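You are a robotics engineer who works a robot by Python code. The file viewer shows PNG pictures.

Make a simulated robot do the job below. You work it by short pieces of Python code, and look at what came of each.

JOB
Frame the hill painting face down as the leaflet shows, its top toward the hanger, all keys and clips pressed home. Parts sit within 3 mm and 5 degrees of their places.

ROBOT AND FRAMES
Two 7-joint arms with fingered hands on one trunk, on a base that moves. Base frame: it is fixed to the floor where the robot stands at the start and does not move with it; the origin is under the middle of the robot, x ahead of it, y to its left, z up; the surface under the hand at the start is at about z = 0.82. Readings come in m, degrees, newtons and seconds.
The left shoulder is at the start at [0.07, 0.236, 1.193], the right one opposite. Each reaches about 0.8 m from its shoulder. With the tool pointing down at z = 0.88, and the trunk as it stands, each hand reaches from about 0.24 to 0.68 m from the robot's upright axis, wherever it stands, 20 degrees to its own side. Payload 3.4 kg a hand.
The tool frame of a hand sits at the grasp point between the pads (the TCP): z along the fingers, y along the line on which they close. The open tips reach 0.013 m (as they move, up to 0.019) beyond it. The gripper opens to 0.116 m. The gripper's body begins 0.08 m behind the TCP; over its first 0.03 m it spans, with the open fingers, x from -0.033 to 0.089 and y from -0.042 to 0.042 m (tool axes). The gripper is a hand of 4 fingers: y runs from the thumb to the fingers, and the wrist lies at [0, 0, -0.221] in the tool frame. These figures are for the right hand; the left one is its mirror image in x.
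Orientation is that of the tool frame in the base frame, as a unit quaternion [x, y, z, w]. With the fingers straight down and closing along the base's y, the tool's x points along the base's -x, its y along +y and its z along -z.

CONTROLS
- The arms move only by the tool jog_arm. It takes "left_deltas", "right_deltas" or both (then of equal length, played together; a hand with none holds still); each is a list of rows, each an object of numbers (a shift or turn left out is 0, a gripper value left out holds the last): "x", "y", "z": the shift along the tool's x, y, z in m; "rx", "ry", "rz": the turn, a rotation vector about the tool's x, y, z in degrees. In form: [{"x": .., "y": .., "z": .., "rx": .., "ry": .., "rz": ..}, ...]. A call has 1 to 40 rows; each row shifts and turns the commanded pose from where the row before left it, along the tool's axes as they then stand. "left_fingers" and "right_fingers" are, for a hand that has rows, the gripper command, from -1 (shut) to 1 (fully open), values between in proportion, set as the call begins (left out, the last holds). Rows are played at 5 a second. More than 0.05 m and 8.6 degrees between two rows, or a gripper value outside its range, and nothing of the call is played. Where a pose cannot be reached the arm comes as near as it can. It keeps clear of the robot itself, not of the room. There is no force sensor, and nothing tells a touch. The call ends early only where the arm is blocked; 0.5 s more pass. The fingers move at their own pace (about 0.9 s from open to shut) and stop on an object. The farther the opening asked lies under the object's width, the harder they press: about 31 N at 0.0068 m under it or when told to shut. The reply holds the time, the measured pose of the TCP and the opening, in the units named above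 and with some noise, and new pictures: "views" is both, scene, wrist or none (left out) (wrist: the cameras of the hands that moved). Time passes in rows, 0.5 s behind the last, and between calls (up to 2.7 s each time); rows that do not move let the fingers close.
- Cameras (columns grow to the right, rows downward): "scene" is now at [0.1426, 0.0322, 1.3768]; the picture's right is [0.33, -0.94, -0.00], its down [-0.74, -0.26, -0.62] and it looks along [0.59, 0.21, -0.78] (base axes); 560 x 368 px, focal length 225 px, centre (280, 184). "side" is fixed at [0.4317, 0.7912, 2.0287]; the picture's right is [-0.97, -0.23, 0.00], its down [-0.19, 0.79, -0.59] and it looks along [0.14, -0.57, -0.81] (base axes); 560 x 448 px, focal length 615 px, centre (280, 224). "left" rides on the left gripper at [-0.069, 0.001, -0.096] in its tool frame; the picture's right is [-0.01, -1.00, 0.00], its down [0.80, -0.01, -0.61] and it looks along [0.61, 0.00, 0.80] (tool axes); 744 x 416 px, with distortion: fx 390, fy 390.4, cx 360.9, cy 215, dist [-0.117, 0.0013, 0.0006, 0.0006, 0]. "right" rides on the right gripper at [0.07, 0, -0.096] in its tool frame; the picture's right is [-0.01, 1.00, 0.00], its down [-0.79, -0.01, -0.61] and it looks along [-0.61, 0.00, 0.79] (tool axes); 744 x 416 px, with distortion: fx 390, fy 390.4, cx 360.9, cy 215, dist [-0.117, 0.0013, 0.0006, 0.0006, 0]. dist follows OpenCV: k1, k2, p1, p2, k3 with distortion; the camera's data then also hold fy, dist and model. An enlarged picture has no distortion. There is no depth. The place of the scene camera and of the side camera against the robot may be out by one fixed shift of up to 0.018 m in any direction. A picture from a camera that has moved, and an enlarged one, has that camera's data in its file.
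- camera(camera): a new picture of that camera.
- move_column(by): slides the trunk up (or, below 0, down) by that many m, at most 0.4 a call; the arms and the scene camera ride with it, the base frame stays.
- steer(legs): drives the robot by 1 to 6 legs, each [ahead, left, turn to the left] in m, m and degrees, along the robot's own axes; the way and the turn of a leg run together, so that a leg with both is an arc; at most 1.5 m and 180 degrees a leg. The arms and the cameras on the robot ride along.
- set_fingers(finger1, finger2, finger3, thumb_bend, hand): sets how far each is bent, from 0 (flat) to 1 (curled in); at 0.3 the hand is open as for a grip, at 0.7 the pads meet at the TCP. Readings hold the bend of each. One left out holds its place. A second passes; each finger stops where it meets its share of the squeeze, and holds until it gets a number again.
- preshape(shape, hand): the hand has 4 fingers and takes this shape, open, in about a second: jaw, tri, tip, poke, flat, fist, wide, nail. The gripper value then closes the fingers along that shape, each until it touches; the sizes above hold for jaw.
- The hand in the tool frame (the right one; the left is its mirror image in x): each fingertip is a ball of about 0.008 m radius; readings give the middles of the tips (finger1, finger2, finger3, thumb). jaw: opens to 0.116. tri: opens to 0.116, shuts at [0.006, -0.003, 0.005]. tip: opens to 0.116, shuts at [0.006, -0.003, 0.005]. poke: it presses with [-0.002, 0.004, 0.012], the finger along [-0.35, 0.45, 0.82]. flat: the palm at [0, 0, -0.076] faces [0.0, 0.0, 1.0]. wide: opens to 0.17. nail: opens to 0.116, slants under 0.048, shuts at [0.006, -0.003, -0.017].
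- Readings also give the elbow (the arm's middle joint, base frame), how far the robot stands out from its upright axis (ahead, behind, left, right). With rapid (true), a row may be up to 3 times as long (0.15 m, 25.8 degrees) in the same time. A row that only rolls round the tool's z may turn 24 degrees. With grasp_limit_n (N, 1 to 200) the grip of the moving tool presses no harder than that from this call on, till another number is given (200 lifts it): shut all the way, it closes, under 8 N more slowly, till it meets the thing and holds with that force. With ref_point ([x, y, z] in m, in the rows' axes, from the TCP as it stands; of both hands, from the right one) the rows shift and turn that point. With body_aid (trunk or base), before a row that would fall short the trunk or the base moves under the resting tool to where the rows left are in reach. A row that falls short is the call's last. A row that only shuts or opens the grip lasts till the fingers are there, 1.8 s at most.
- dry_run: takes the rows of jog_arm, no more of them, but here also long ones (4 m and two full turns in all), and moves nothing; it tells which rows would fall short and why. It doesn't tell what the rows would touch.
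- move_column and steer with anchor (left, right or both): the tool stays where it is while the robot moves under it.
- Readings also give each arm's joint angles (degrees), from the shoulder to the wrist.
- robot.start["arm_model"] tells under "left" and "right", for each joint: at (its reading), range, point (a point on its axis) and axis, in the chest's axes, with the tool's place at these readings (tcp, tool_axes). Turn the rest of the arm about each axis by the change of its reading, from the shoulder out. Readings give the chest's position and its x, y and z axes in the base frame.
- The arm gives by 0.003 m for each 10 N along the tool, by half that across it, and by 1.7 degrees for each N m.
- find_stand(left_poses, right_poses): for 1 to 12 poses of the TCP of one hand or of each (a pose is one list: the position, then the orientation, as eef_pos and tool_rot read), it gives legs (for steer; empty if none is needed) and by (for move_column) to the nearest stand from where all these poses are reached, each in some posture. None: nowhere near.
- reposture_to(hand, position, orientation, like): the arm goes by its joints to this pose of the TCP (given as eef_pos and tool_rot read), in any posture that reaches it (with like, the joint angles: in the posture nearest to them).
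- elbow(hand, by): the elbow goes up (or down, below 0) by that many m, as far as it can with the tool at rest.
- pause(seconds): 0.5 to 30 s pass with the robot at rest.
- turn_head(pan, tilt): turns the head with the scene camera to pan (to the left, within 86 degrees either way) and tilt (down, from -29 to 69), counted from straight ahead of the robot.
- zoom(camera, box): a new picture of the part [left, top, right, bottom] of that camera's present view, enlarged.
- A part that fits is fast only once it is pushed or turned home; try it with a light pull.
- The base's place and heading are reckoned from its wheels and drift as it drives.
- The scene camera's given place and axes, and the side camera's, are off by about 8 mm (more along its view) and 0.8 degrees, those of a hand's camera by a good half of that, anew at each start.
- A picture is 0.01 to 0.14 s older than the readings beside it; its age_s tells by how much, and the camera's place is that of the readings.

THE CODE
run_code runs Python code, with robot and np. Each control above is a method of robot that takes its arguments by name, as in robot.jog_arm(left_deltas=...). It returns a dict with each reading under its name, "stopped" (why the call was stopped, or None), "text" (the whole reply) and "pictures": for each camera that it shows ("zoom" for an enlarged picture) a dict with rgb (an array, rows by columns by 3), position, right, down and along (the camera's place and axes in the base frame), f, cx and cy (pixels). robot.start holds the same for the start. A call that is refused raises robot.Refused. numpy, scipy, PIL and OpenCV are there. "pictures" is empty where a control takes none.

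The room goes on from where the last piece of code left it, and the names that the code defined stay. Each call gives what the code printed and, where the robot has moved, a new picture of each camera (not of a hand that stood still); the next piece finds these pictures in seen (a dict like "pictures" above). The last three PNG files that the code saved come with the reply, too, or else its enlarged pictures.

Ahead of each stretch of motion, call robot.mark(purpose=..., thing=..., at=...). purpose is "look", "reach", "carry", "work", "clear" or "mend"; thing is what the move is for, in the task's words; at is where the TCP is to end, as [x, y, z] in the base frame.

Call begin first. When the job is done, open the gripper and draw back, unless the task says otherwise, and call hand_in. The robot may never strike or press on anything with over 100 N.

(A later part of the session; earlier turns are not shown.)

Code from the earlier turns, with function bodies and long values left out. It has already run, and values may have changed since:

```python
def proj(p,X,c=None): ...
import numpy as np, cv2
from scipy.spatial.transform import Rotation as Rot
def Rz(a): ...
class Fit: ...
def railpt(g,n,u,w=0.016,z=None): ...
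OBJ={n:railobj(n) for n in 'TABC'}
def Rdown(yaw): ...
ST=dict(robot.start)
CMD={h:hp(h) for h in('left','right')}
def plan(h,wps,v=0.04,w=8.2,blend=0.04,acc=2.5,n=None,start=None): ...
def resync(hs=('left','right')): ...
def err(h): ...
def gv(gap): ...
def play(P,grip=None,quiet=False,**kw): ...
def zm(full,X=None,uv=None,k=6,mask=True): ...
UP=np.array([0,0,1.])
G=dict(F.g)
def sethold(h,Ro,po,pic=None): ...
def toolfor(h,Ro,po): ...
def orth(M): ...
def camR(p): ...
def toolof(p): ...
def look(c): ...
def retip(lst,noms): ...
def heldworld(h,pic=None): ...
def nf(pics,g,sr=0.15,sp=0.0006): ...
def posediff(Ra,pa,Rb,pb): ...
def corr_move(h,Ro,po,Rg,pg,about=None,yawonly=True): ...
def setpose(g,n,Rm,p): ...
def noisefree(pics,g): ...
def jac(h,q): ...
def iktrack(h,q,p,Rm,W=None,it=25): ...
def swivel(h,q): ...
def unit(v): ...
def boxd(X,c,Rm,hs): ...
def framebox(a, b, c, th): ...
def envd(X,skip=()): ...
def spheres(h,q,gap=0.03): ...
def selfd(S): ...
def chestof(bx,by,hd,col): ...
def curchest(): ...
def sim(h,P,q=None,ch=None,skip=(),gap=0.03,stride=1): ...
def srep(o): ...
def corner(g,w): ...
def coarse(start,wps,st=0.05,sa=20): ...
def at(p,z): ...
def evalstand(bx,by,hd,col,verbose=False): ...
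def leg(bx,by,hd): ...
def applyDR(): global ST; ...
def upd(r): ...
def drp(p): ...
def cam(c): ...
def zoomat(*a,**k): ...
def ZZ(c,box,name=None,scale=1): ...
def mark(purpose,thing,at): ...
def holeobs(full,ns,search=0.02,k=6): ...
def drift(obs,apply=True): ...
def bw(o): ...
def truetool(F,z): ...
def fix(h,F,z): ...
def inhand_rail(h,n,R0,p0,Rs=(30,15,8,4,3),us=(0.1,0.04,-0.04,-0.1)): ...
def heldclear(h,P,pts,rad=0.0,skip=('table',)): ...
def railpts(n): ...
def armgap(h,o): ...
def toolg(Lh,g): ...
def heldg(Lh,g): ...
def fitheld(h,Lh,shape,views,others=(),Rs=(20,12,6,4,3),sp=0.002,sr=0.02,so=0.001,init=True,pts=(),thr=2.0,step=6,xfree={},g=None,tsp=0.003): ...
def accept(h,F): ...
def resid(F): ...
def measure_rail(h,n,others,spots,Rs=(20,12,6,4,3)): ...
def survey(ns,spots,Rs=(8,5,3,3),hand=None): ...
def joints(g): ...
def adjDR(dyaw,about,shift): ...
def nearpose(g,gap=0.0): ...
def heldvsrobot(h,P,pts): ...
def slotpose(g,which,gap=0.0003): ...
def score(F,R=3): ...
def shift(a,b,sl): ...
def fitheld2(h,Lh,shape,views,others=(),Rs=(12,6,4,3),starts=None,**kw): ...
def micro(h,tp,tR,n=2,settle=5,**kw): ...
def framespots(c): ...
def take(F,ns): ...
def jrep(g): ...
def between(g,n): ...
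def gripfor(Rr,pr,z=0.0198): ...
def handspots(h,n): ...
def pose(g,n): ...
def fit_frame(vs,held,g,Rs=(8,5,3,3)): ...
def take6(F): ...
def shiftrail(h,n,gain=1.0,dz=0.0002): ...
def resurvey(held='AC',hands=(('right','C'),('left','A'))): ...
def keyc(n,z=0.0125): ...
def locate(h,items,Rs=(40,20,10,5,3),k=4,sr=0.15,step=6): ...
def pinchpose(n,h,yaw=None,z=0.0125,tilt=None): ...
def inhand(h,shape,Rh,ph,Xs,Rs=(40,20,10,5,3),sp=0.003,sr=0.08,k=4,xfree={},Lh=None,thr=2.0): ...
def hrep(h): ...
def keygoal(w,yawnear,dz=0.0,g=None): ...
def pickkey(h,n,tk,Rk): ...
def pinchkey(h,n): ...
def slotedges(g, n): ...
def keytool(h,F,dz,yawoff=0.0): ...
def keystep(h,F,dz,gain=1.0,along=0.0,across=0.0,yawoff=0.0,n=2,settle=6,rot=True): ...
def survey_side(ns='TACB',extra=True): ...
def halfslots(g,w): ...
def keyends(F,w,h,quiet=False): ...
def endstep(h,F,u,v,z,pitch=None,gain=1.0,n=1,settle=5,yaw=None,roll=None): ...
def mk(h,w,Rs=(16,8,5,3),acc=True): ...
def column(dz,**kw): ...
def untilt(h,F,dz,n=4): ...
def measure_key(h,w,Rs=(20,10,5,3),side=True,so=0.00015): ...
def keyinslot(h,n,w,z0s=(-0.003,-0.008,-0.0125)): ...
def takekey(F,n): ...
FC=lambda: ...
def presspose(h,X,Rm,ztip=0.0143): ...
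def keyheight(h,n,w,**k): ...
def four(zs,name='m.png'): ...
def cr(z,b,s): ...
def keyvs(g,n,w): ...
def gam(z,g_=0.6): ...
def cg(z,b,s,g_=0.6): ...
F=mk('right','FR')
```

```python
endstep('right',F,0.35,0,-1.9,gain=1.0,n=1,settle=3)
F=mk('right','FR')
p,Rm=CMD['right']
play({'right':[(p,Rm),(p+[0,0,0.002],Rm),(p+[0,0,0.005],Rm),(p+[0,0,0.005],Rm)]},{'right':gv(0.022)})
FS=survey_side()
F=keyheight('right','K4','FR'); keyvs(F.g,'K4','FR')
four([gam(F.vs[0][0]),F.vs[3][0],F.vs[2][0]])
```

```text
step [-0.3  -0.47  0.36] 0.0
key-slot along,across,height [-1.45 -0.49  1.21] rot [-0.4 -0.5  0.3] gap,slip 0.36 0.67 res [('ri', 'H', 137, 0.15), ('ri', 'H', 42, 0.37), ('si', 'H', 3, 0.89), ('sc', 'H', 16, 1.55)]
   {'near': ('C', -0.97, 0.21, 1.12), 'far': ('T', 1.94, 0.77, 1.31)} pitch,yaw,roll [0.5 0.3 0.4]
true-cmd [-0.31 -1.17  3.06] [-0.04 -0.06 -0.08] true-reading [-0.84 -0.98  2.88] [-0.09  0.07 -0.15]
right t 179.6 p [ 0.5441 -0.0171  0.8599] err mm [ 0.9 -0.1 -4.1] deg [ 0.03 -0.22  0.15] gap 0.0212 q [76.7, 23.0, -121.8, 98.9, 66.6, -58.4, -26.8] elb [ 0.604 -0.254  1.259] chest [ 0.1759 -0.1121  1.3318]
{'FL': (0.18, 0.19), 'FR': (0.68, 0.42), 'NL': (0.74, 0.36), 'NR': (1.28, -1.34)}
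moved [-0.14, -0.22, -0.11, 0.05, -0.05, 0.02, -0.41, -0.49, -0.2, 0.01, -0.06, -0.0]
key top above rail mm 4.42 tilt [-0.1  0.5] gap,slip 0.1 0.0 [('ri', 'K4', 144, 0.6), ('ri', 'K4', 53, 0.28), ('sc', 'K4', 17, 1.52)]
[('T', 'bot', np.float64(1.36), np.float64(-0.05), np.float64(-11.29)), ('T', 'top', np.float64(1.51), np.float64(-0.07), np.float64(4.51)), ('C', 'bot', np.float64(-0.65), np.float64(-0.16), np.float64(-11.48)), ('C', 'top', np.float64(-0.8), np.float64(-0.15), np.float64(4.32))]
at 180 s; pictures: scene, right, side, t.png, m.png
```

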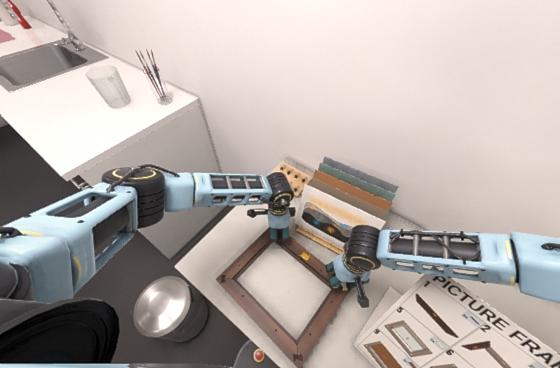

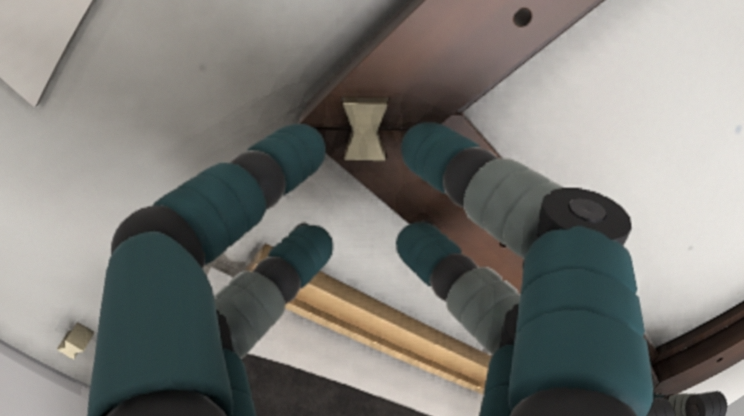

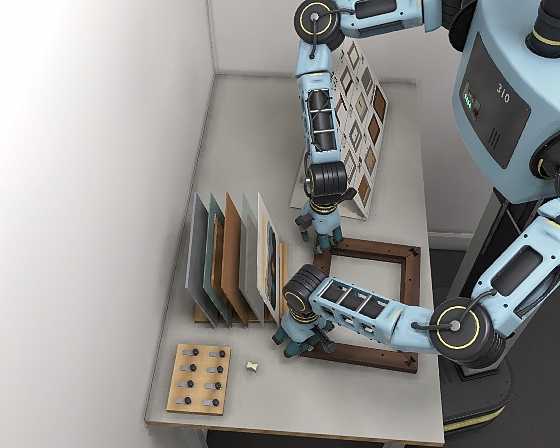

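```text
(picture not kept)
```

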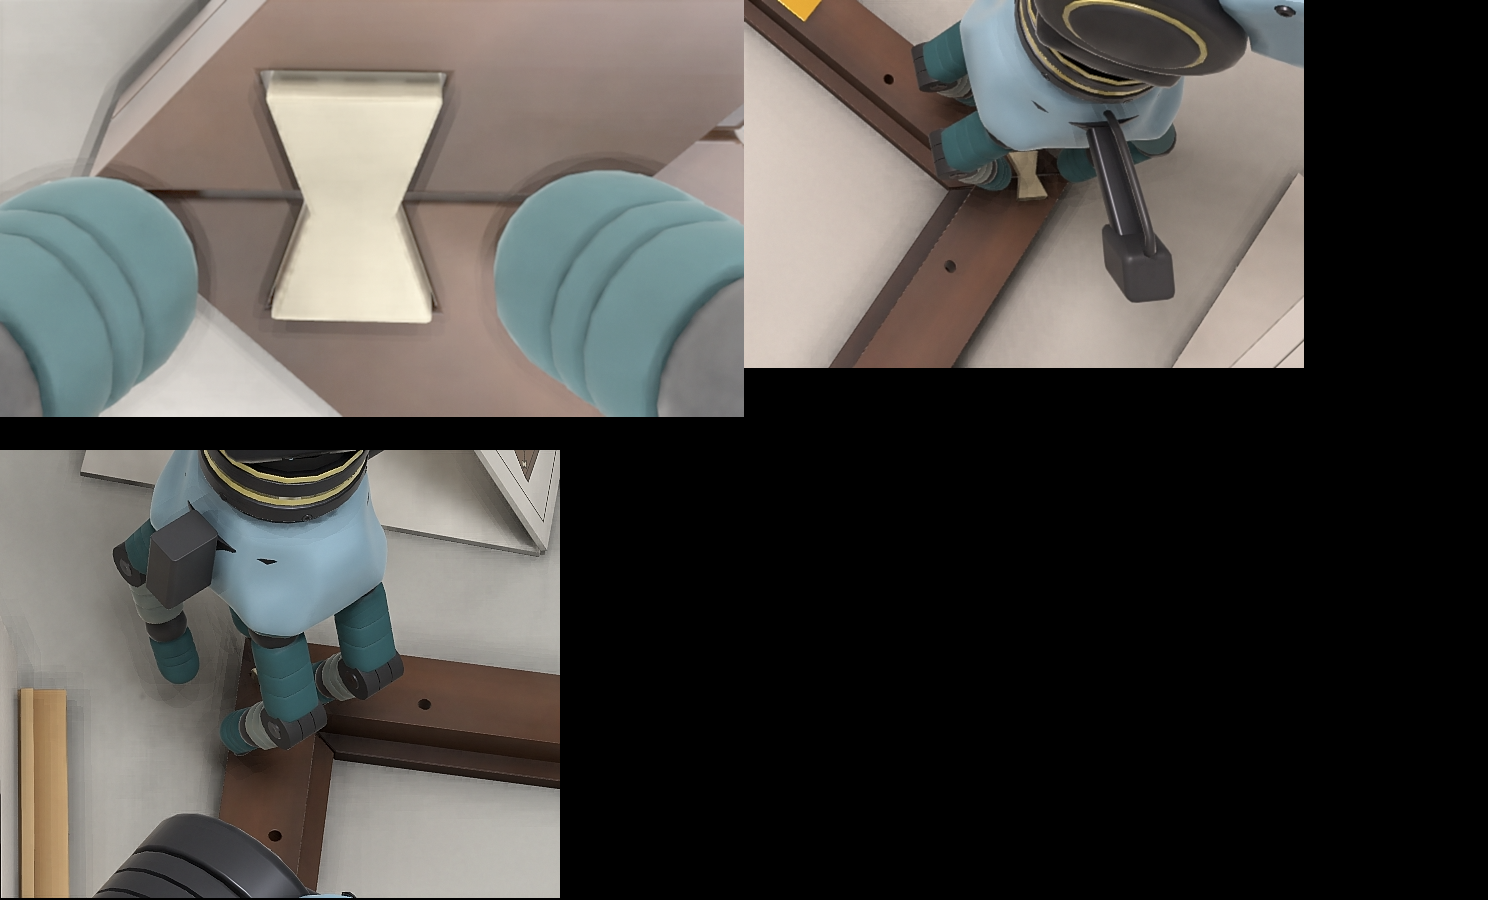

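```python
resync(('right',))
F=locate('right',[(corner(G,'FR'),['C','T']),(railpt(G,'C',0.048),['C'])],k=2); print(resid(F)); fix('right',F,F.vs[0][0])
p,Rm=CMD['right']; X=corner(G,'FR')+[0,0,0.003]
Rp=Rm@Rot.from_euler('y',5,degrees=True).as_matrix()
if (Rp@[-0.038,0,0])[2]<0: Rp=Rm@Rot.from_euler('y',-5,degrees=True).as_matrix()
tp=presspose('right',X,Rp); print(p,tp)
mark('work','key',tp+[0,0,-0.012])
P=plan('right',[(tp+[0,0,0.004],Rp),(tp+[0,0,0.001],Rp)],v=0.008,blend=0.002); play({'right':P+[P[-1]]*3})
zb=zm(look('right'),corner(G,'FR'),k=4); sb=zm(look('scene'),corner(G,'FR'))
four([gam(zb),sb])
```

```text
[('ri', 'C', 104, 0.28), ('ri', 'T', 48, 0.45), ('ri', 'C', 105, 0.17)]
true-cmd [-0.12  1.54 -1.63] [ 0.07  0.08 -0.02] true-reading [-0.12  1.54 -1.63] [ 0.07  0.08 -0.02]
[ 0.544  -0.0156  0.8583] [ 0.5582 -0.028   0.8601]
right t 181.5 p [ 0.5577 -0.029   0.8612] err mm [-0.5 -1.   0.1] deg [-0.11  0.34  0.38] gap 0.0212 q [77.4, 28.1, -123.3, 103.4, 58.9, -55.4, -23.9] elb [ 0.606 -0.277  1.26 ] chest [ 0.1759 -0.1122  1.3318]
at 182 s; pictures: scene, right, side, t.png, m.png
```

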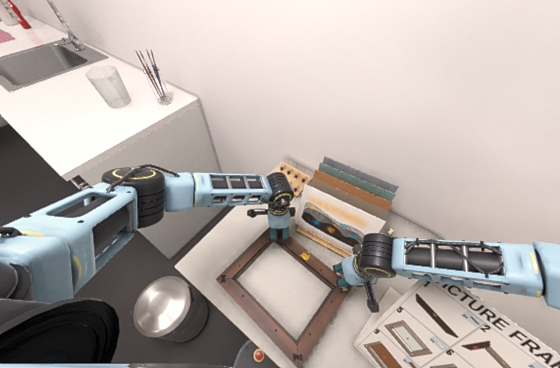

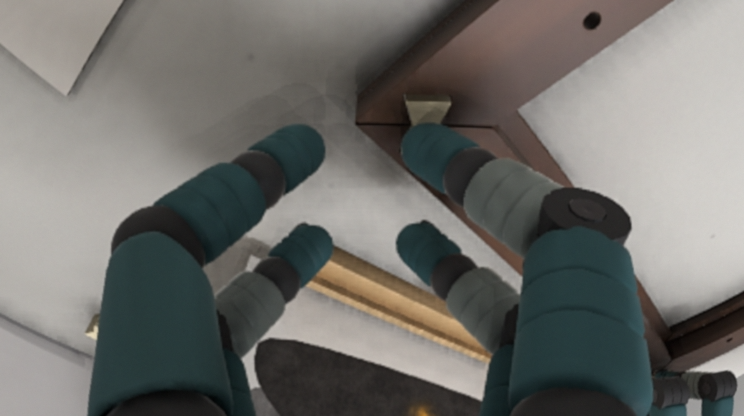

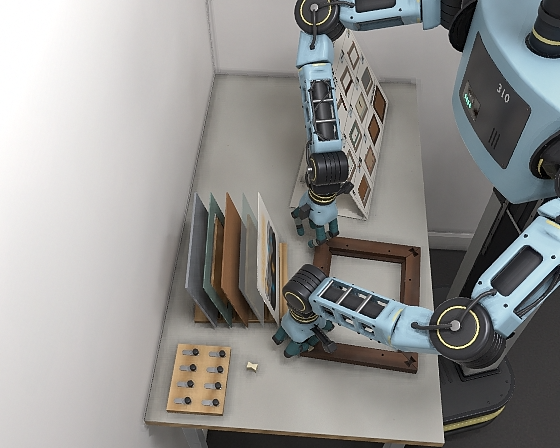

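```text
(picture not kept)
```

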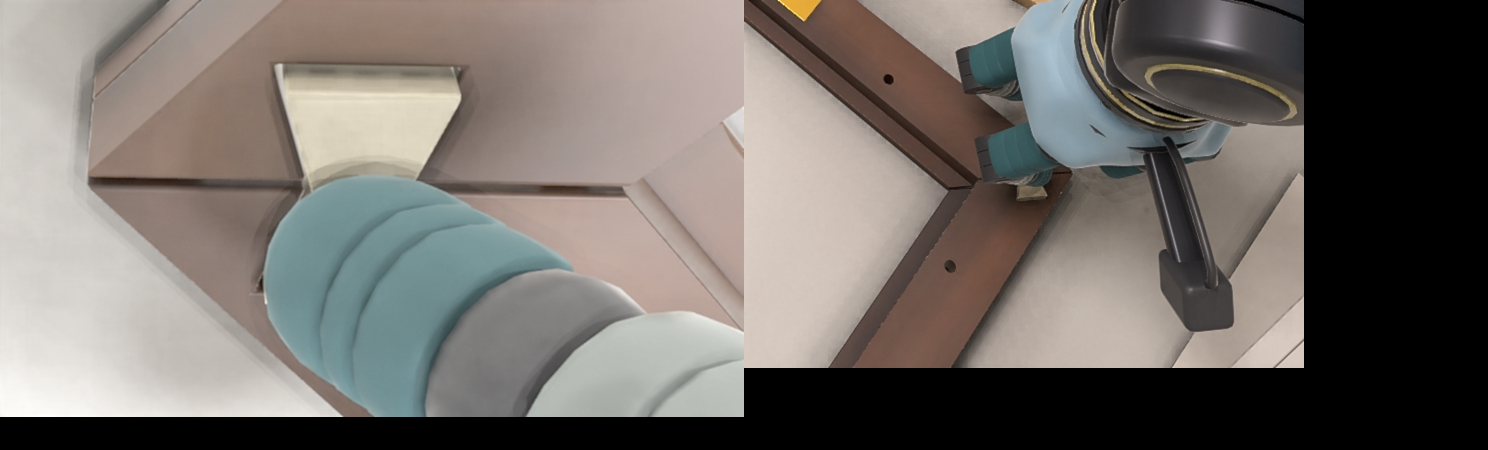

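```python
p,Rm=CMD['right']
micro('right',p+[0,0,-0.016],Rm,4,4); print(err('right'),ST['right_fingertips'])
za=zm(look('right'),corner(G,'FR'),k=4); sa=zm(look('scene'),corner(G,'FR'))
four([gam(zb),gam(za),cg(sb,(230,140,354,215),6),cg(sa,(230,140,354,215),6)])
```

```text
step [  0.   0. -16.] 0.0
(array([-3.4925,  1.1554, 12.369 ]), array([-0.1889,  1.3238,  0.2487])) [[0.0194, 0.014, 0.0025], [-0.0191, 0.0191, 0.0035], [-0.0183, -0.0189, 0.0038], [0.0189, -0.0189, 0.0053]]
at 184 s; pictures: scene, right, side, t.png, m.png
```

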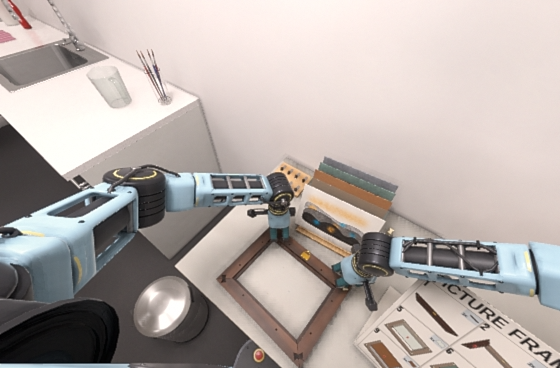

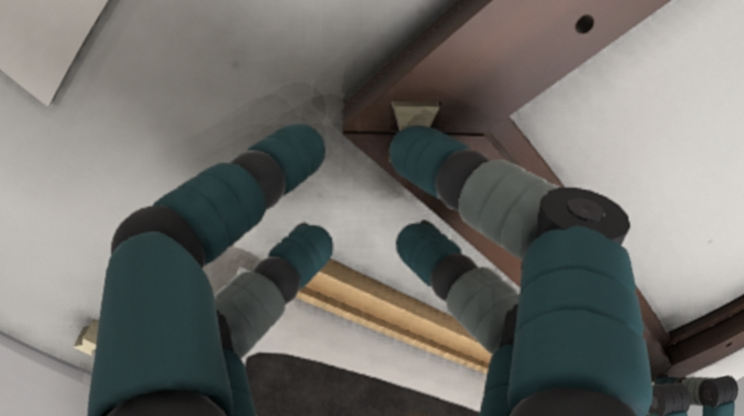

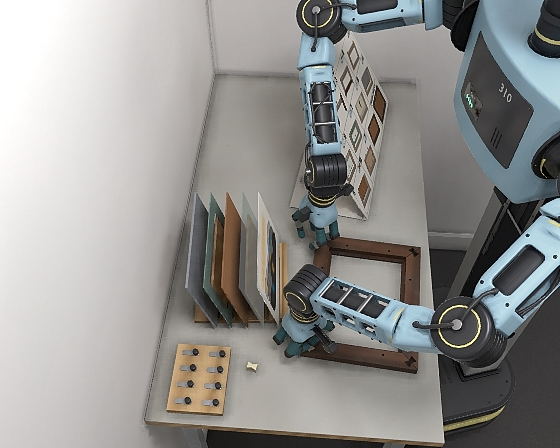

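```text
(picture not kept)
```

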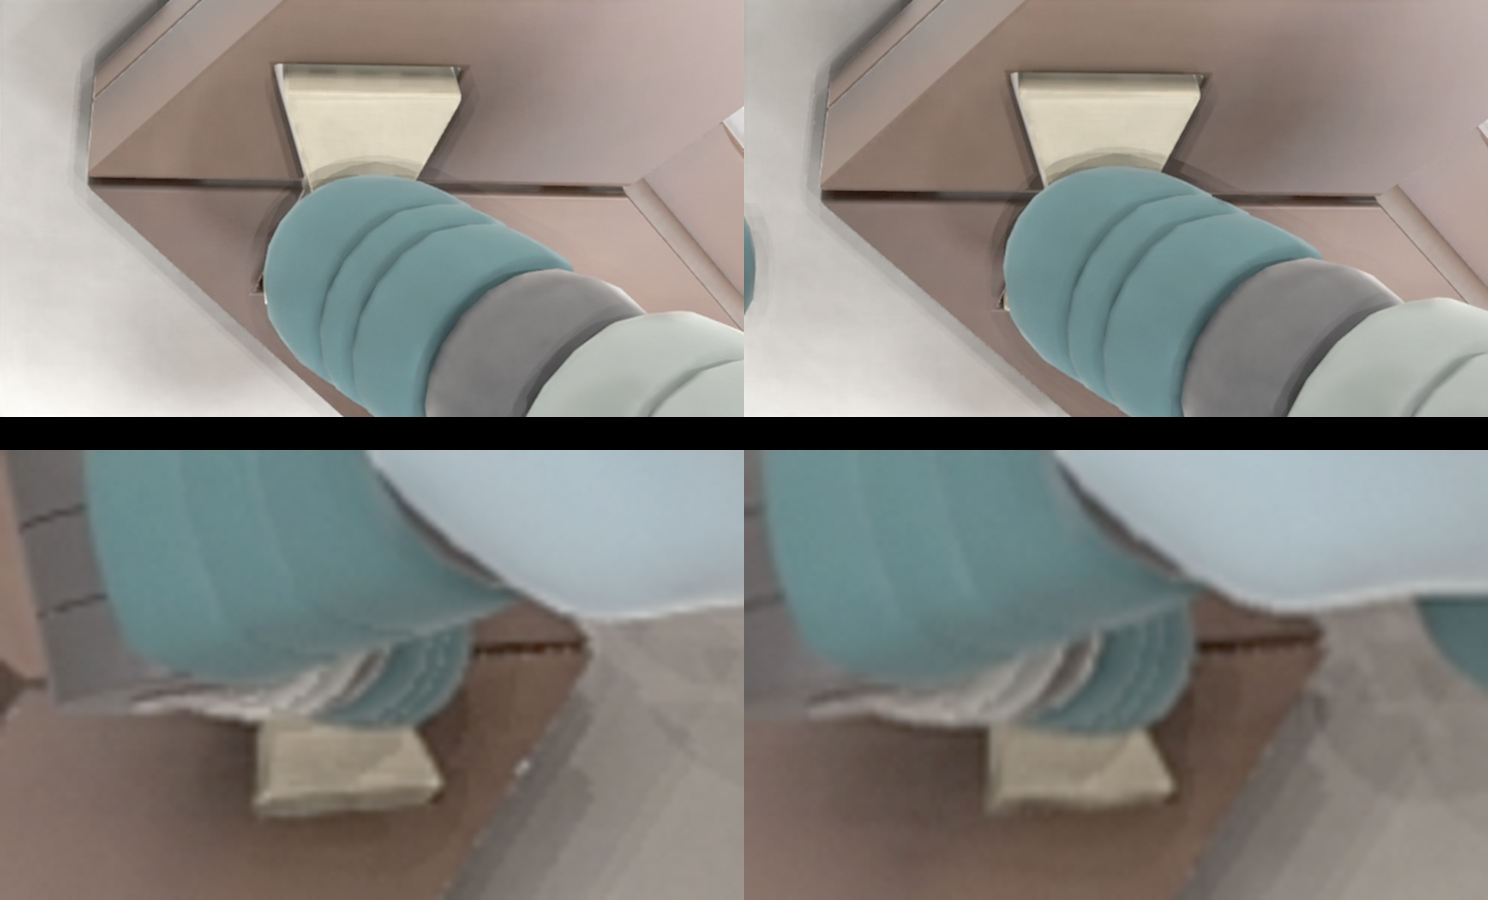

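```python
p,Rm=CMD['right']; Rk=Rdown(np.degrees(joints(G)['FR']['ax'])%180); print(np.degrees(joints(G)['FR']['ax']))
c=corner(G,'FR'); tp=at(c,0.864)-Rk@[0.019,0,0]
mark('work','key',at(tp,0.8312))
P=plan('right',[(p+[0,0,0.020],Rm),(tp,Rk)],v=0.012,blend=0.004); play({'right':P},quiet=True)
upd(robot.preshape(shape='nail',hand='right'))
play({'right':[CMD['right']]},{'right':gv(0.018)},quiet=True)
P=plan('right',[(at(tp,0.839),Rk)],v=0.012); play({'right':P+[P[-1]]*3})
FS=survey_side()
F=locate('right',[(corner(G,'FR'),['C','T']),(railpt(G,'C',0.048),['C'])],k=2); print(resid(F)); fix('right',F,F.vs[0][0])
print(CMD['right'][1].T@(corner(G,'FR')-CMD['right'][0]))
four([gam(zm(look('right'),corner(G,'FR'),k=3)),zm(look('scene'),corner(G,'FR'))])
```

```text
-130.18235352457128
right t 190.2 p [ 0.5431 -0.0143  0.8417] err mm [-1.6  0.6  2.7] deg [-0.05  0.1   0.07] gap 0.0181 q [74.4, 22.7, -121.9, 94.7, 68.9, -54.7, -30.0] elb [ 0.602 -0.255  1.246] chest [ 0.1762 -0.1119  1.3314]
{'FL': (-2.72, 2.87), 'FR': (2.98, 3.02), 'NL': (1.28, -0.07), 'NR': (0.53, -1.32)}
moved [-0.82, 4.16, -0.15, -0.02, 0.11, 0.11, -0.62, 0.54, 0.11, -0.36, -0.23, 0.12]
[('ri', 'C', 144, 0.46), ('ri', 'T', 27, 1.57), ('ri', 'C', 136, 0.16)]
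true-cmd [-1.83 -1.65  6.46] [ 0.05  0.22 -0.02] true-reading [-0.19 -2.28  3.76] [ 0.1   0.12 -0.08]
[0.0141 0.0032 0.0053]
at 190 s; pictures: scene, right, side, t.png, m.png
```

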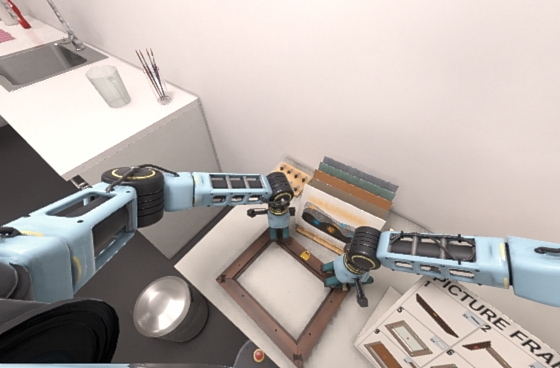

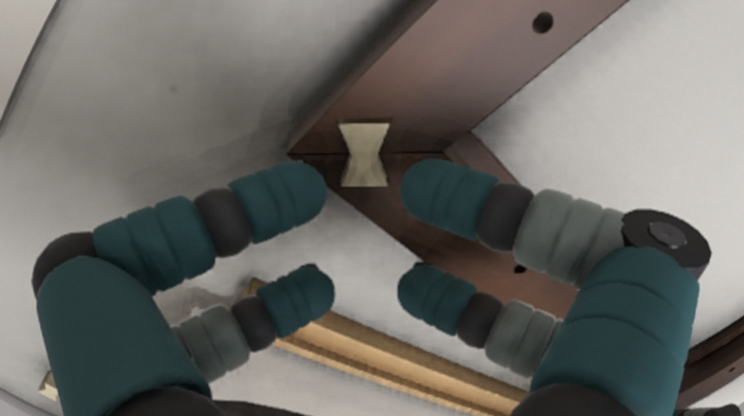

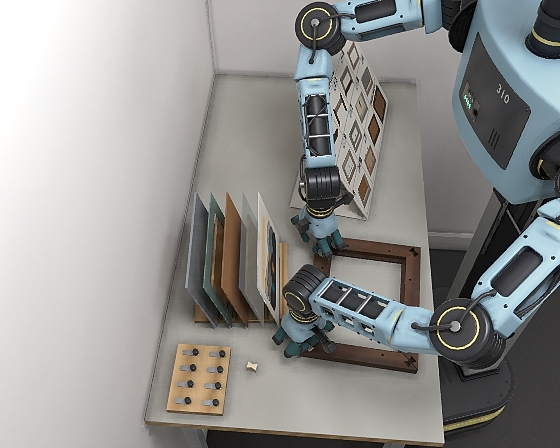

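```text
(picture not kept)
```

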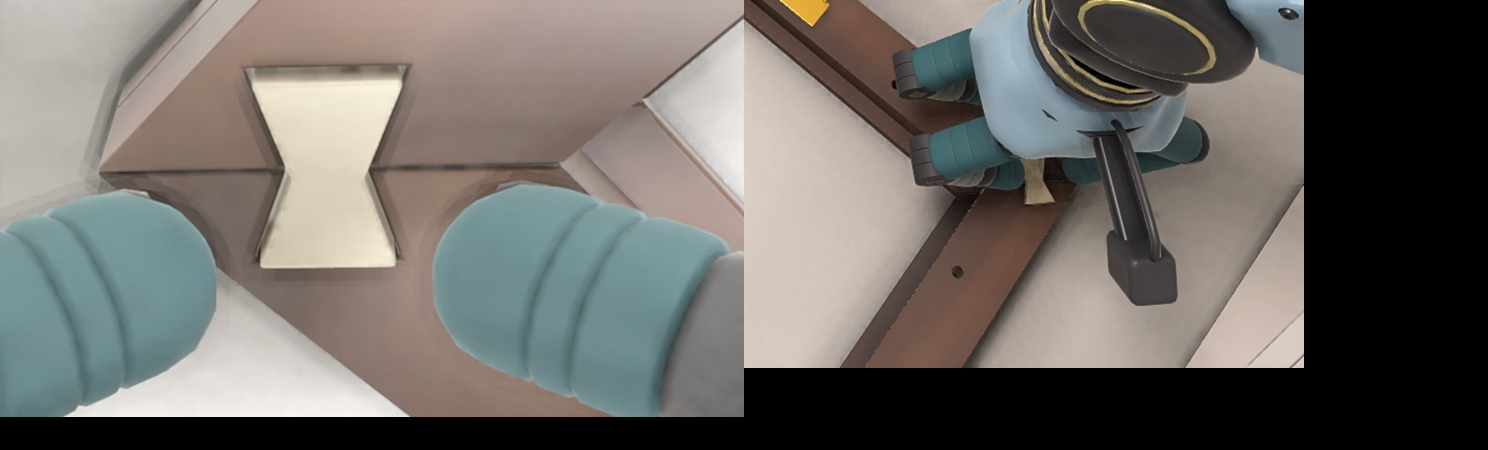

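```python
G['Ty']-=0.00416; G['Tx']+=0.00082; G['Tt']+=np.radians(0.15); jrep(G)
resync(('right',))
F=locate('right',[(corner(G,'FR'),['C','T']),(railpt(G,'C',0.048),['C'])],k=2); print(resid(F)); fix('right',F,F.vs[0][0])
print(CMD['right'][1].T@(corner(G,'FR')-CMD['right'][0]))
```

```text
{'FL': (0.39, -0.05), 'FR': (0.55, -0.57), 'NL': (1.28, -0.07), 'NR': (0.53, -1.32)}
[('ri', 'C', 147, 0.41), ('ri', 'T', 57, 1.17), ('ri', 'C', 136, 0.12)]
true-cmd [-0.21 -2.3   3.83] [ 0.12  0.1  -0.08] true-reading [-0.21 -2.3   3.83] [ 0.12  0.1  -0.08]
[ 0.0165 -0.0004  0.0054]
at 190 s; pictures: t.png
```

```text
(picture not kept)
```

```python
resync(('right',)); p,Rm=CMD['right']; tp=p+[0,0,-0.0118]
micro('right',tp,Rm,2,2); print(err('right'))
play({'right':[CMD['right']]},{'right':-1.},grasp_limit_n=8,quiet=True); print(ST['right_fingertips'],err('right'))
z0=zm(look('right'),uv=(365,165),k=3); s0=zm(look('side'),corner(G,'FR'))
e=max(0,err('right')[0][2])/1000
micro('right',tp+[0,0,0.004+e],Rm,1,3); print(err('right'),ST['right_fingertips'])
four([gam(z0),gam(zm(look('right'),uv=(365,165),k=3)),gam(s0),gam(zm(look('side'),corner(G,'FR')))])
```

```text
step [  0.    0.  -11.8] 0.0
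(array([ 1.6078, -1.2904,  0.9   ]), array([ 0.214 ,  0.3534, -0.0003]))
[[0.0184, 0.0101, -0.0177], [-0.0193, 0.0079, -0.0172], [-0.0188, -0.0078, -0.0171], [0.0191, -0.0082, -0.0178]] (array([ 2.2096, -1.5868,  1.1   ]), array([-0.0423,  0.3601, -0.1042]))
step [0.  0.  5.1] 0.0
(array([ 1.6144, -2.3904, -3.3   ]), array([ 0.0551,  0.1524, -0.0001])) [[0.0191, 0.0082, -0.018], [-0.019, 0.007, -0.0184], [-0.0193, -0.0065, -0.0179], [0.0173, -0.0082, -0.0169]]
at 193 s; pictures: scene, right, side, t.png, m.png
```

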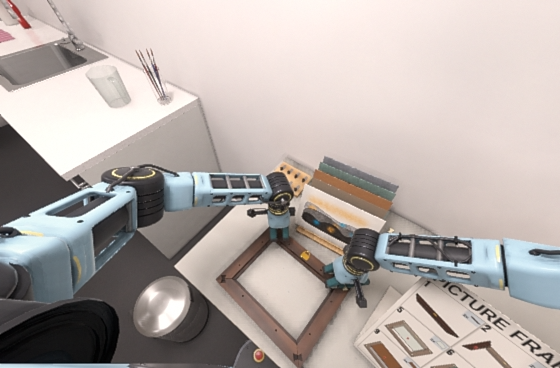

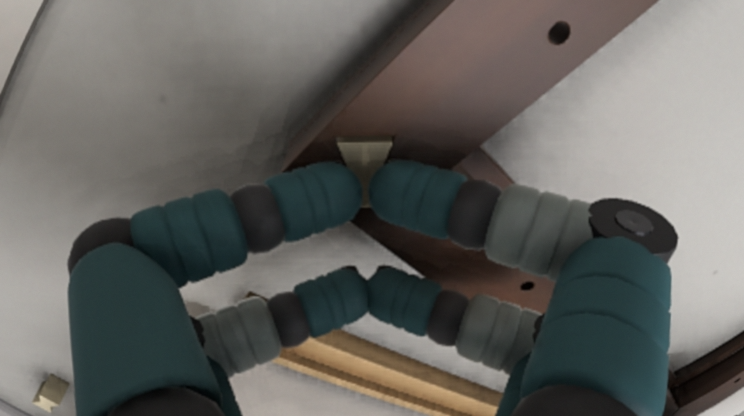

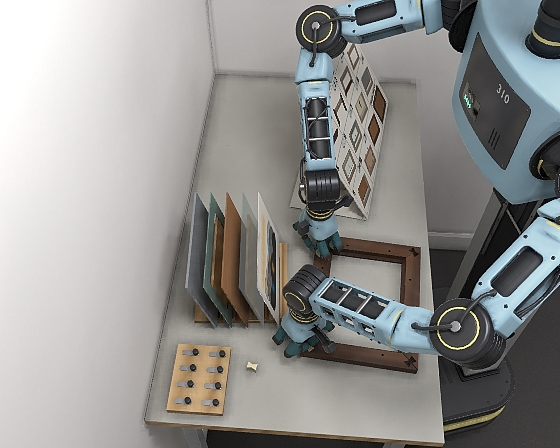

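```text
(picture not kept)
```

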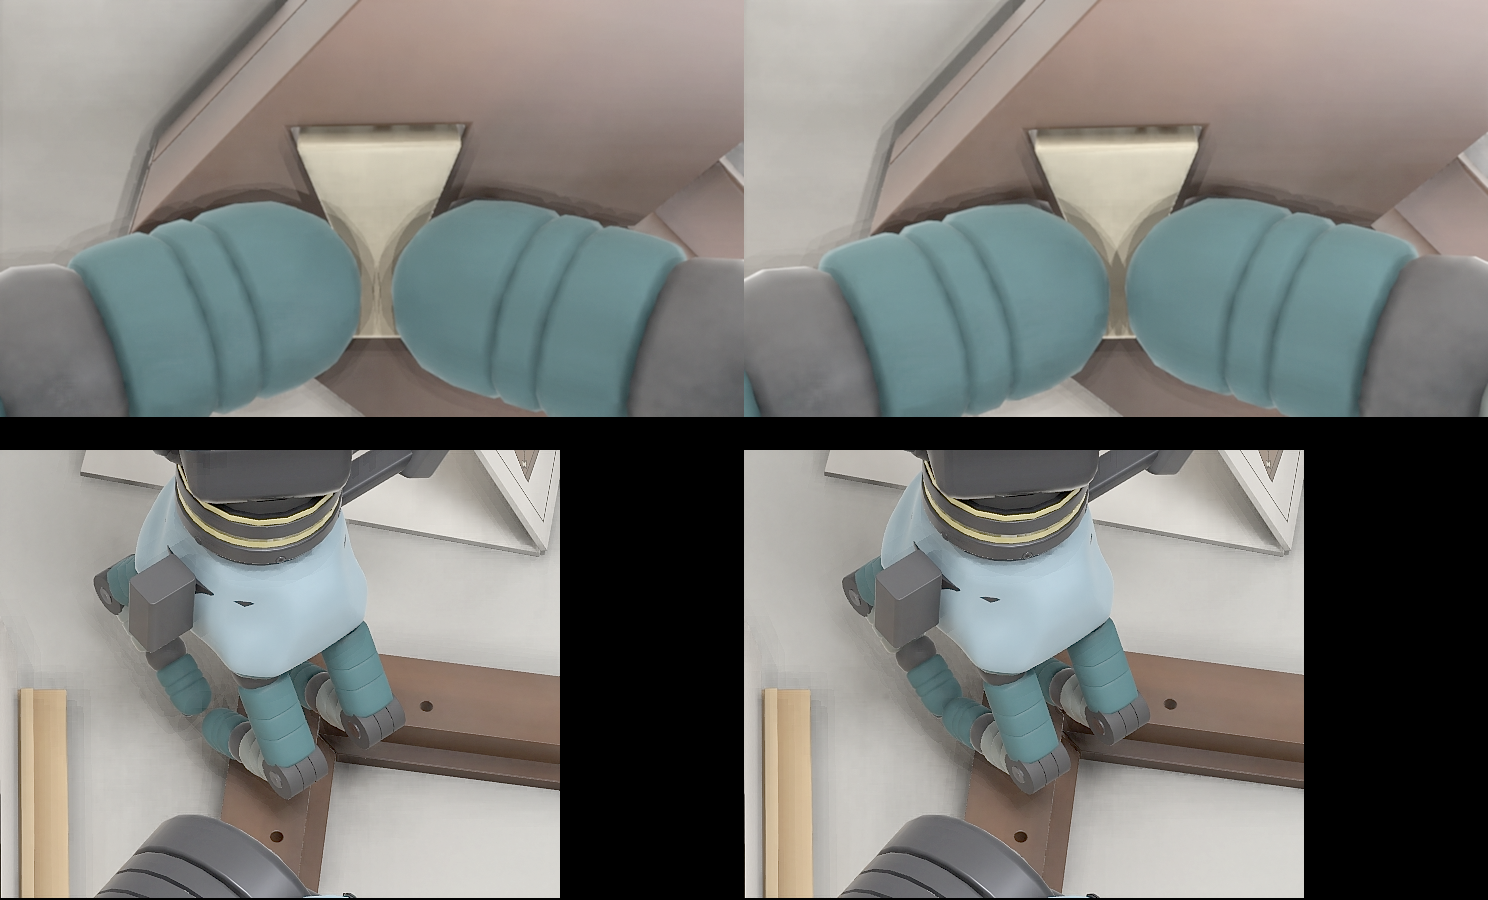

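```python
p,Rm=CMD['right']
micro('right',p+[0,0,0.003],Rm,1,4); print(err('right'),ST['right_fingertips'],ST['chest position'])
s1=zm(look('side'),corner(G,'FR')); b=(200,220,448,420)
four([gam(z0),gam(zm(look('right'),uv=(365,165),k=3)),cg(s0,b,2),cg(s1,b,2)])
```

```text
step [0. 0. 3.] 0.0
(array([ 2.9047, -0.7826, -1.9   ]), array([ 0.0551,  0.1524, -0.0001])) [[0.0192, 0.0092, -0.0172], [-0.019, 0.007, -0.0184], [-0.0193, -0.0065, -0.0179], [0.0173, -0.0082, -0.0169]] [ 0.176  -0.1113  1.3325]
at 195 s; pictures: scene, right, side, t.png, m.png
```

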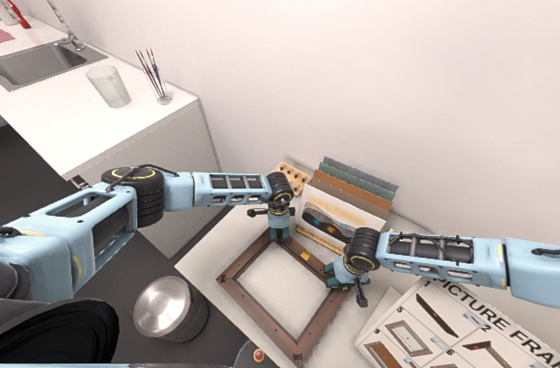

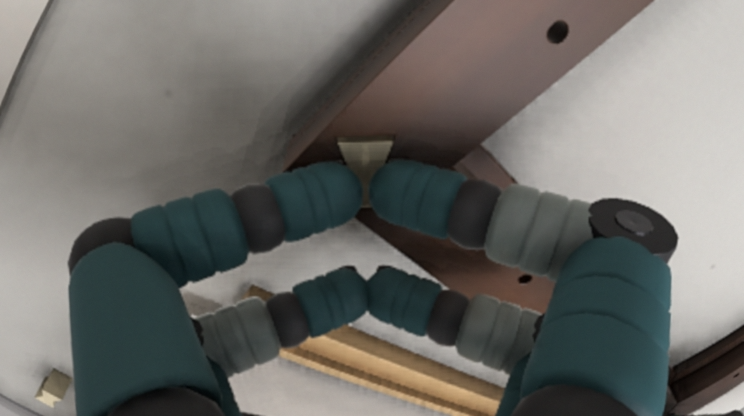

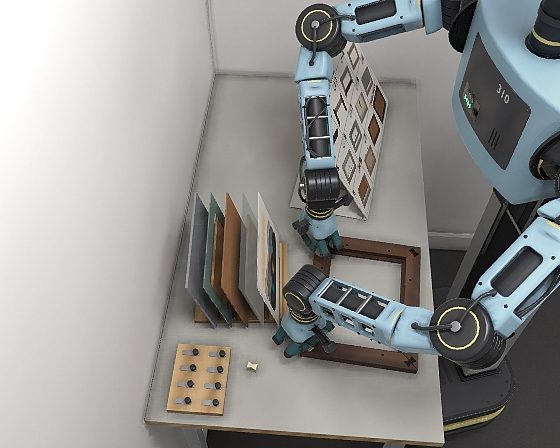

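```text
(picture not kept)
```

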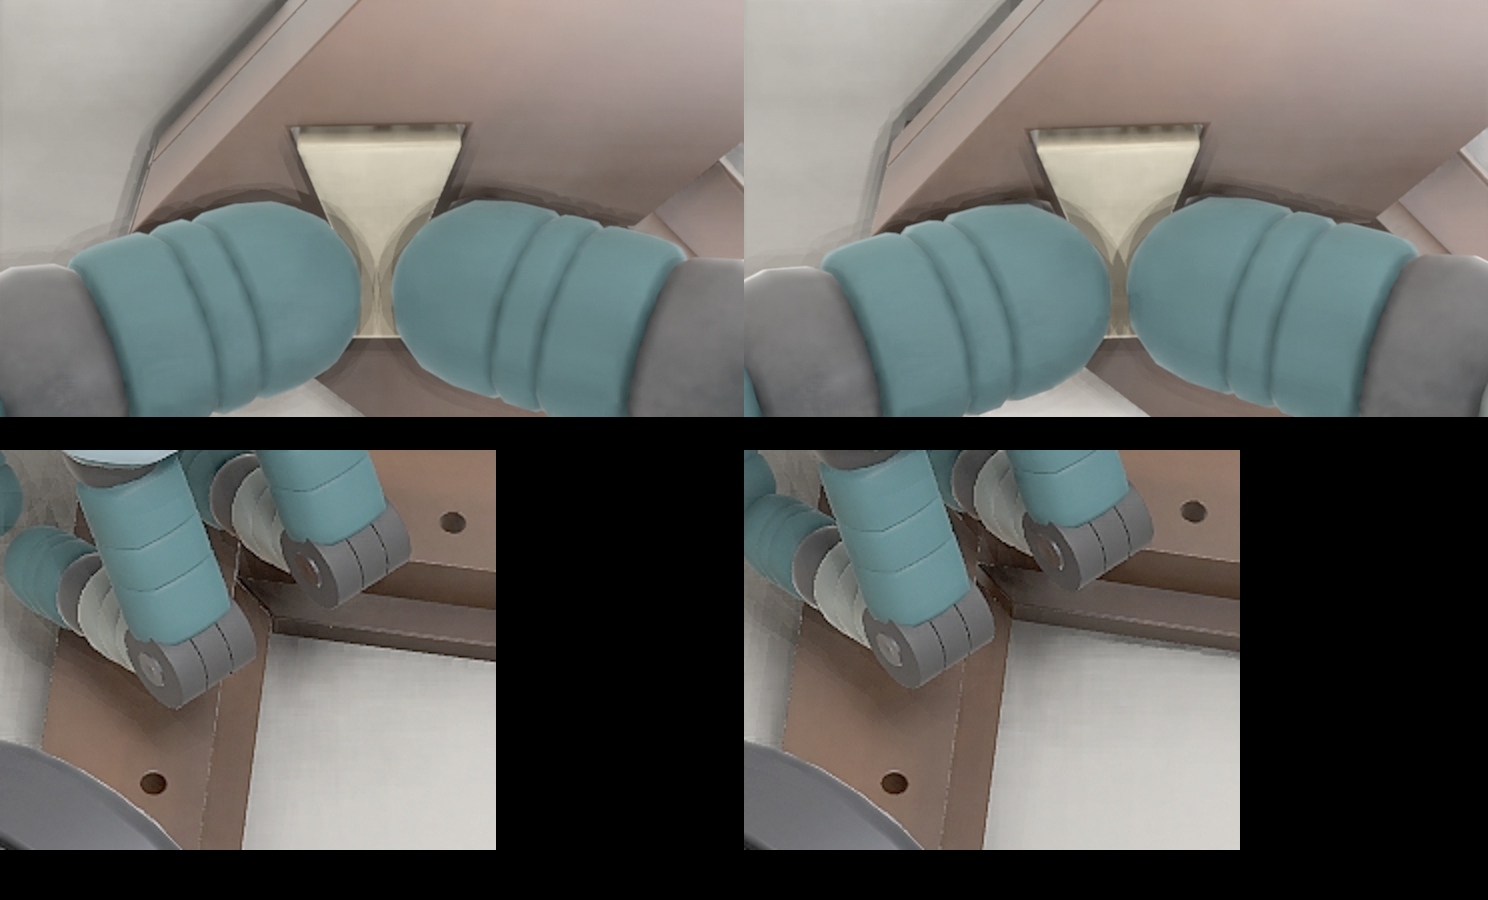

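```python
p,Rm=CMD['right']; cFR=corner(G,'FR'); cNR=corner(G,'NR'); dC=unit(cFR-cNR); piv=at(cNR-dC*0.016,G['zt']); Lp=np.linalg.norm((cFR-piv)[:2]); axp=np.cross(dC,UP)
def liftC(dz,p,Rm,sh=np.zeros(3)):
    dR=Rot.from_rotvec(axp*dz/Lp).as_matrix(); return piv+dR@(p-piv)+sh,dR@Rm
LIFT0=(p.copy(),Rm.copy())
mark('work','key',p)
P=[liftC(dz,p,Rm,dC*s) for dz,s in[(0.004,0.0002),(0.008,0.0005),(0.0105,0.0007)]]
play({'right':P+[P[-1]]*3})
four([gam(zm(look('right'),uv=(365,165),k=3)),gam(zm(look('right'),uv=(400,200),k=1.6)),gam(zm(look('side'),cFR)),gam(zm(look('scene'),cFR))])
```

```text
right t 196.3 p [ 0.5445 -0.0157  0.8473] err mm [ 1.8 -1.4 -1.7] deg [ 0.02  0.   -0.1 ] gap 0.0004 q [75.0, 22.8, -122.3, 97.5, 64.5, -56.4, -25.5] elb [ 0.603 -0.255  1.248] chest [ 0.176  -0.1113  1.3325]
at 196 s; pictures: scene, right, side, t.png, m.png
```

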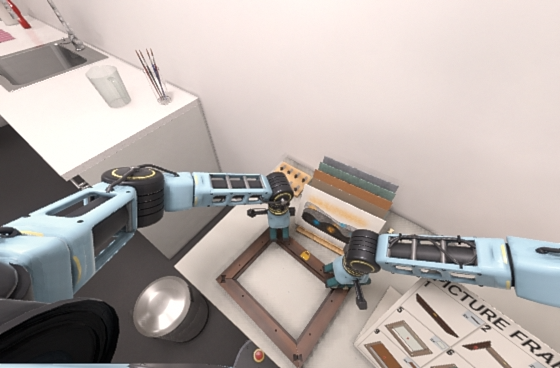

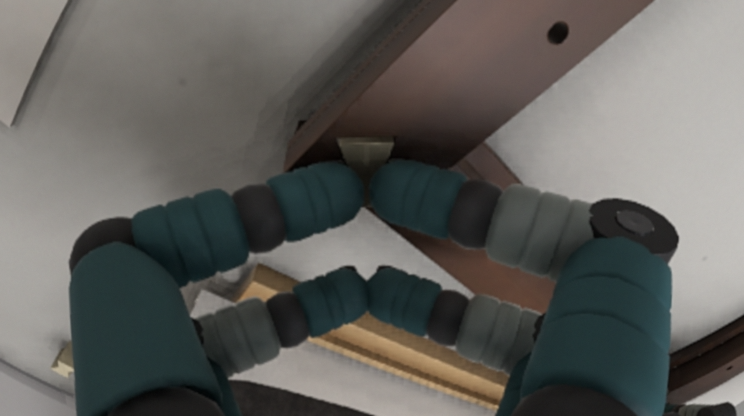

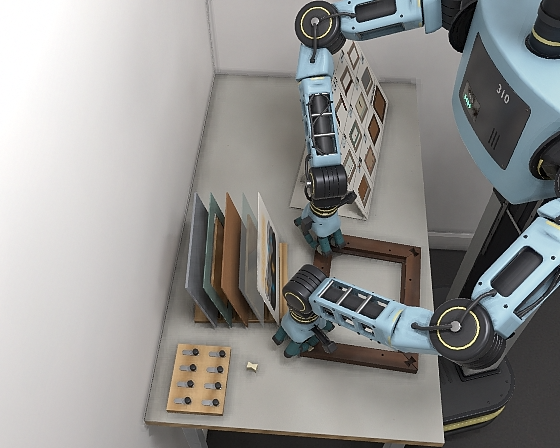

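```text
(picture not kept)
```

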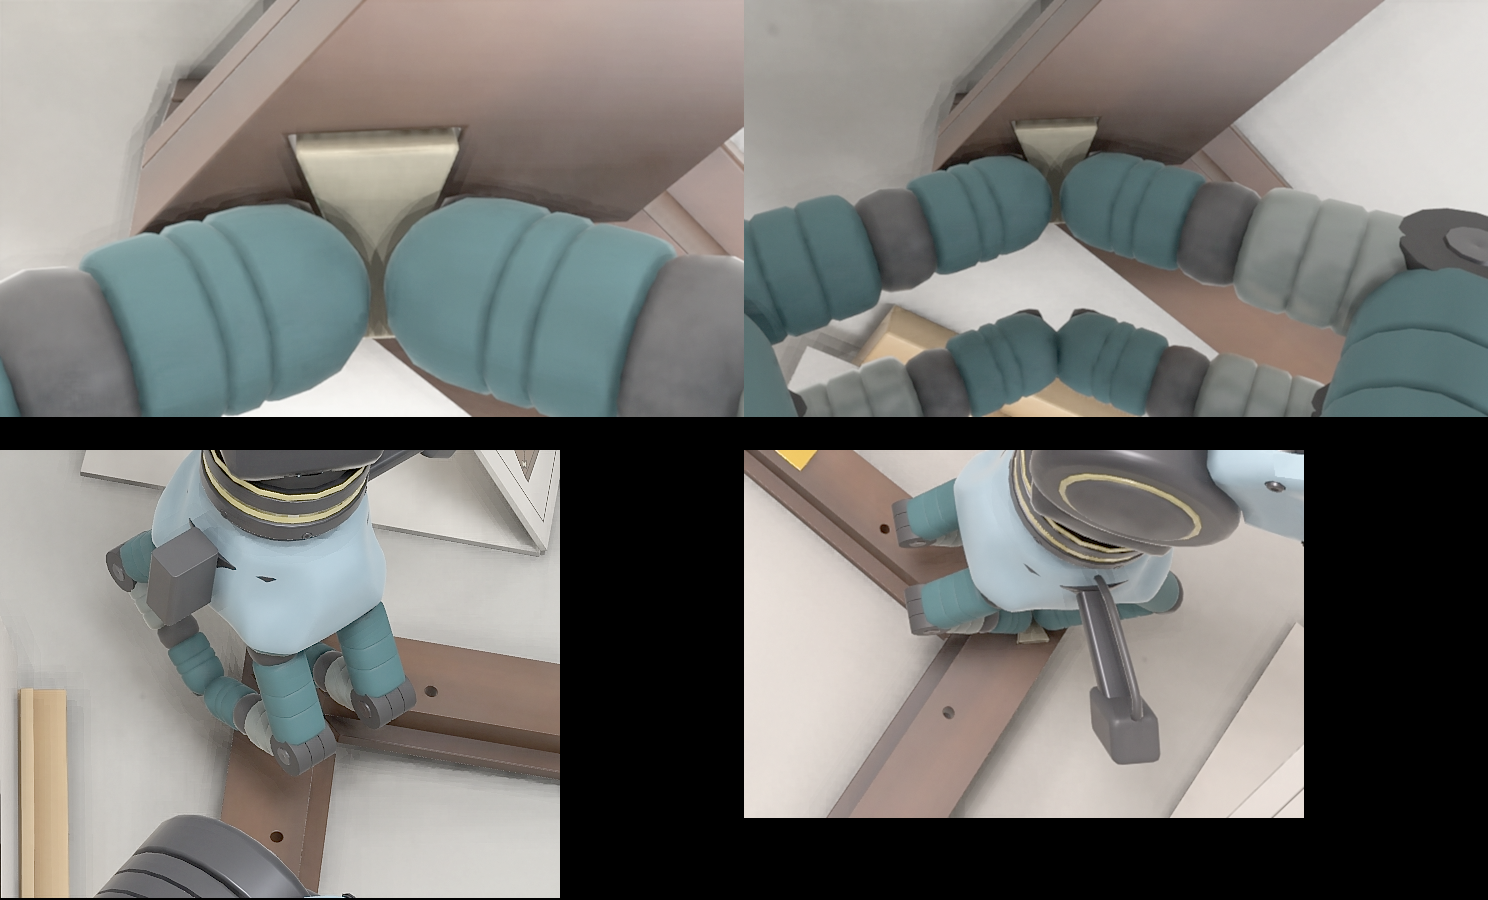

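```python
def set6(g,n,Rm,p):
    t=np.arctan2(Rm[1,0],Rm[0,0]); rv=Rot.from_matrix(Rz(t).T@Rm).as_rotvec(); g[n+'x'],g[n+'y'],g[n+'t'],g[n+'z'],g[n+'r'],g[n+'p']=p[0],p[1],t+rv[2],p[2]-g['zt'],rv[0],rv[1]
C_flat=pose(G,'C')
def fitFR(lift,g0=None):
    g=dict(g0 or G); dR=Rot.from_rotvec(axp*lift/Lp).as_matrix()
    if g0 is None or True: set6(g,'C',dR@C_flat[0],piv+dR@(C_flat[1]-piv))
    Lh=look('right'); D=look('side'); S=look('scene'); ns=['C','T']
    vs=[(zm(Lh,uv=(365,165),k=3),ns),(zm(Lh,uv=(480,160),k=1.4),ns),(zm(D,cFR),ns),(zm(S,cFR),ns),(zm(D,cNR+dC*0.04),['C','B']),(zm(D,railpt(G,'T',0)),['T']),(zm(S,railpt(G,'T',0.03)),['T','A']),(zm(S,cNR+dC*0.05),['C','B'])]
    xf=nf([v[0] for v in vs],g,0.3,0.003)
    fr={**{'C'+a:0.002 for a in 'xyz'},**{'C'+a:0.02 for a in 'trp'},'Tx':0.001,'Ty':0.0008,'Tt':0.005}
    F=Fit(g,xf,OBJ,vs); F.run((30,15,8)); F=Fit(F.g,{**fr,**xf},OBJ,vs); F.run((12,8,5,3,3),step=4); F.vs=vs
    (n1,c1,a1),(n2,c2,a2)=halfslots(F.g,'FR'); Rc,pc=pose(F.g,'C'); d=(c2-c1); 
    kb=c2-Rc[:,2]*0.0138-(c1-UP*0.0138); ac=np.cross(UP,a1)
    print(n2,'vs',n1,'top: gap,slip,z',np.round([-d@a1*1000,d@ac*1000,d[2]*1000],2),'key bottom',np.round([-kb@a1*1000,kb@ac*1000],2),'C r,p',np.degrees([F.g['Cr'],F.g['Cp']]).round(2),'yaw',round(np.degrees(F.g['Tt']-F.g['Ct'])-90,2)); print(resid(F)); F.kb=kb; F.a1=a1; F.ac=ac
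    return F
F=fitFR(0.015)
ims=[F.draw(F.vs[i][0],['C','T'],scale=1) for i in range(4)]; print(type(ims[0]))
four([np.array(i) for i in ims])
```

```text
C vs T top: gap,slip,z [ 0.01  0.92 15.36] key bottom [-0.13 -0.3 ] C r,p [-3.2  -3.98] yaw -0.16
[('ri', 'C', 107, 0.52), ('ri', 'T', 17, 0.44), ('ri', 'C', 91, 0.42), ('ri', 'T', 24, 0.83), ('si', 'C', 74, 0.4), ('si', 'T', 48, 0.2), ('sc', 'C', 61, 0.25), ('sc', 'T', 65, 0.15), ('si', 'C', 189, 0.31), ('si', 'B', 106, 1.06), ('si', 'T', 57, 0.3), ('sc', 'T', 136, 0.19), ('sc', 'A', 82, 0.21), ('sc', 'C', 126, 0.36), ('sc', 'B', 111, 0.41)]
<class 'PIL.Image.Image'>
at 196 s; pictures: t.png, m.png
```

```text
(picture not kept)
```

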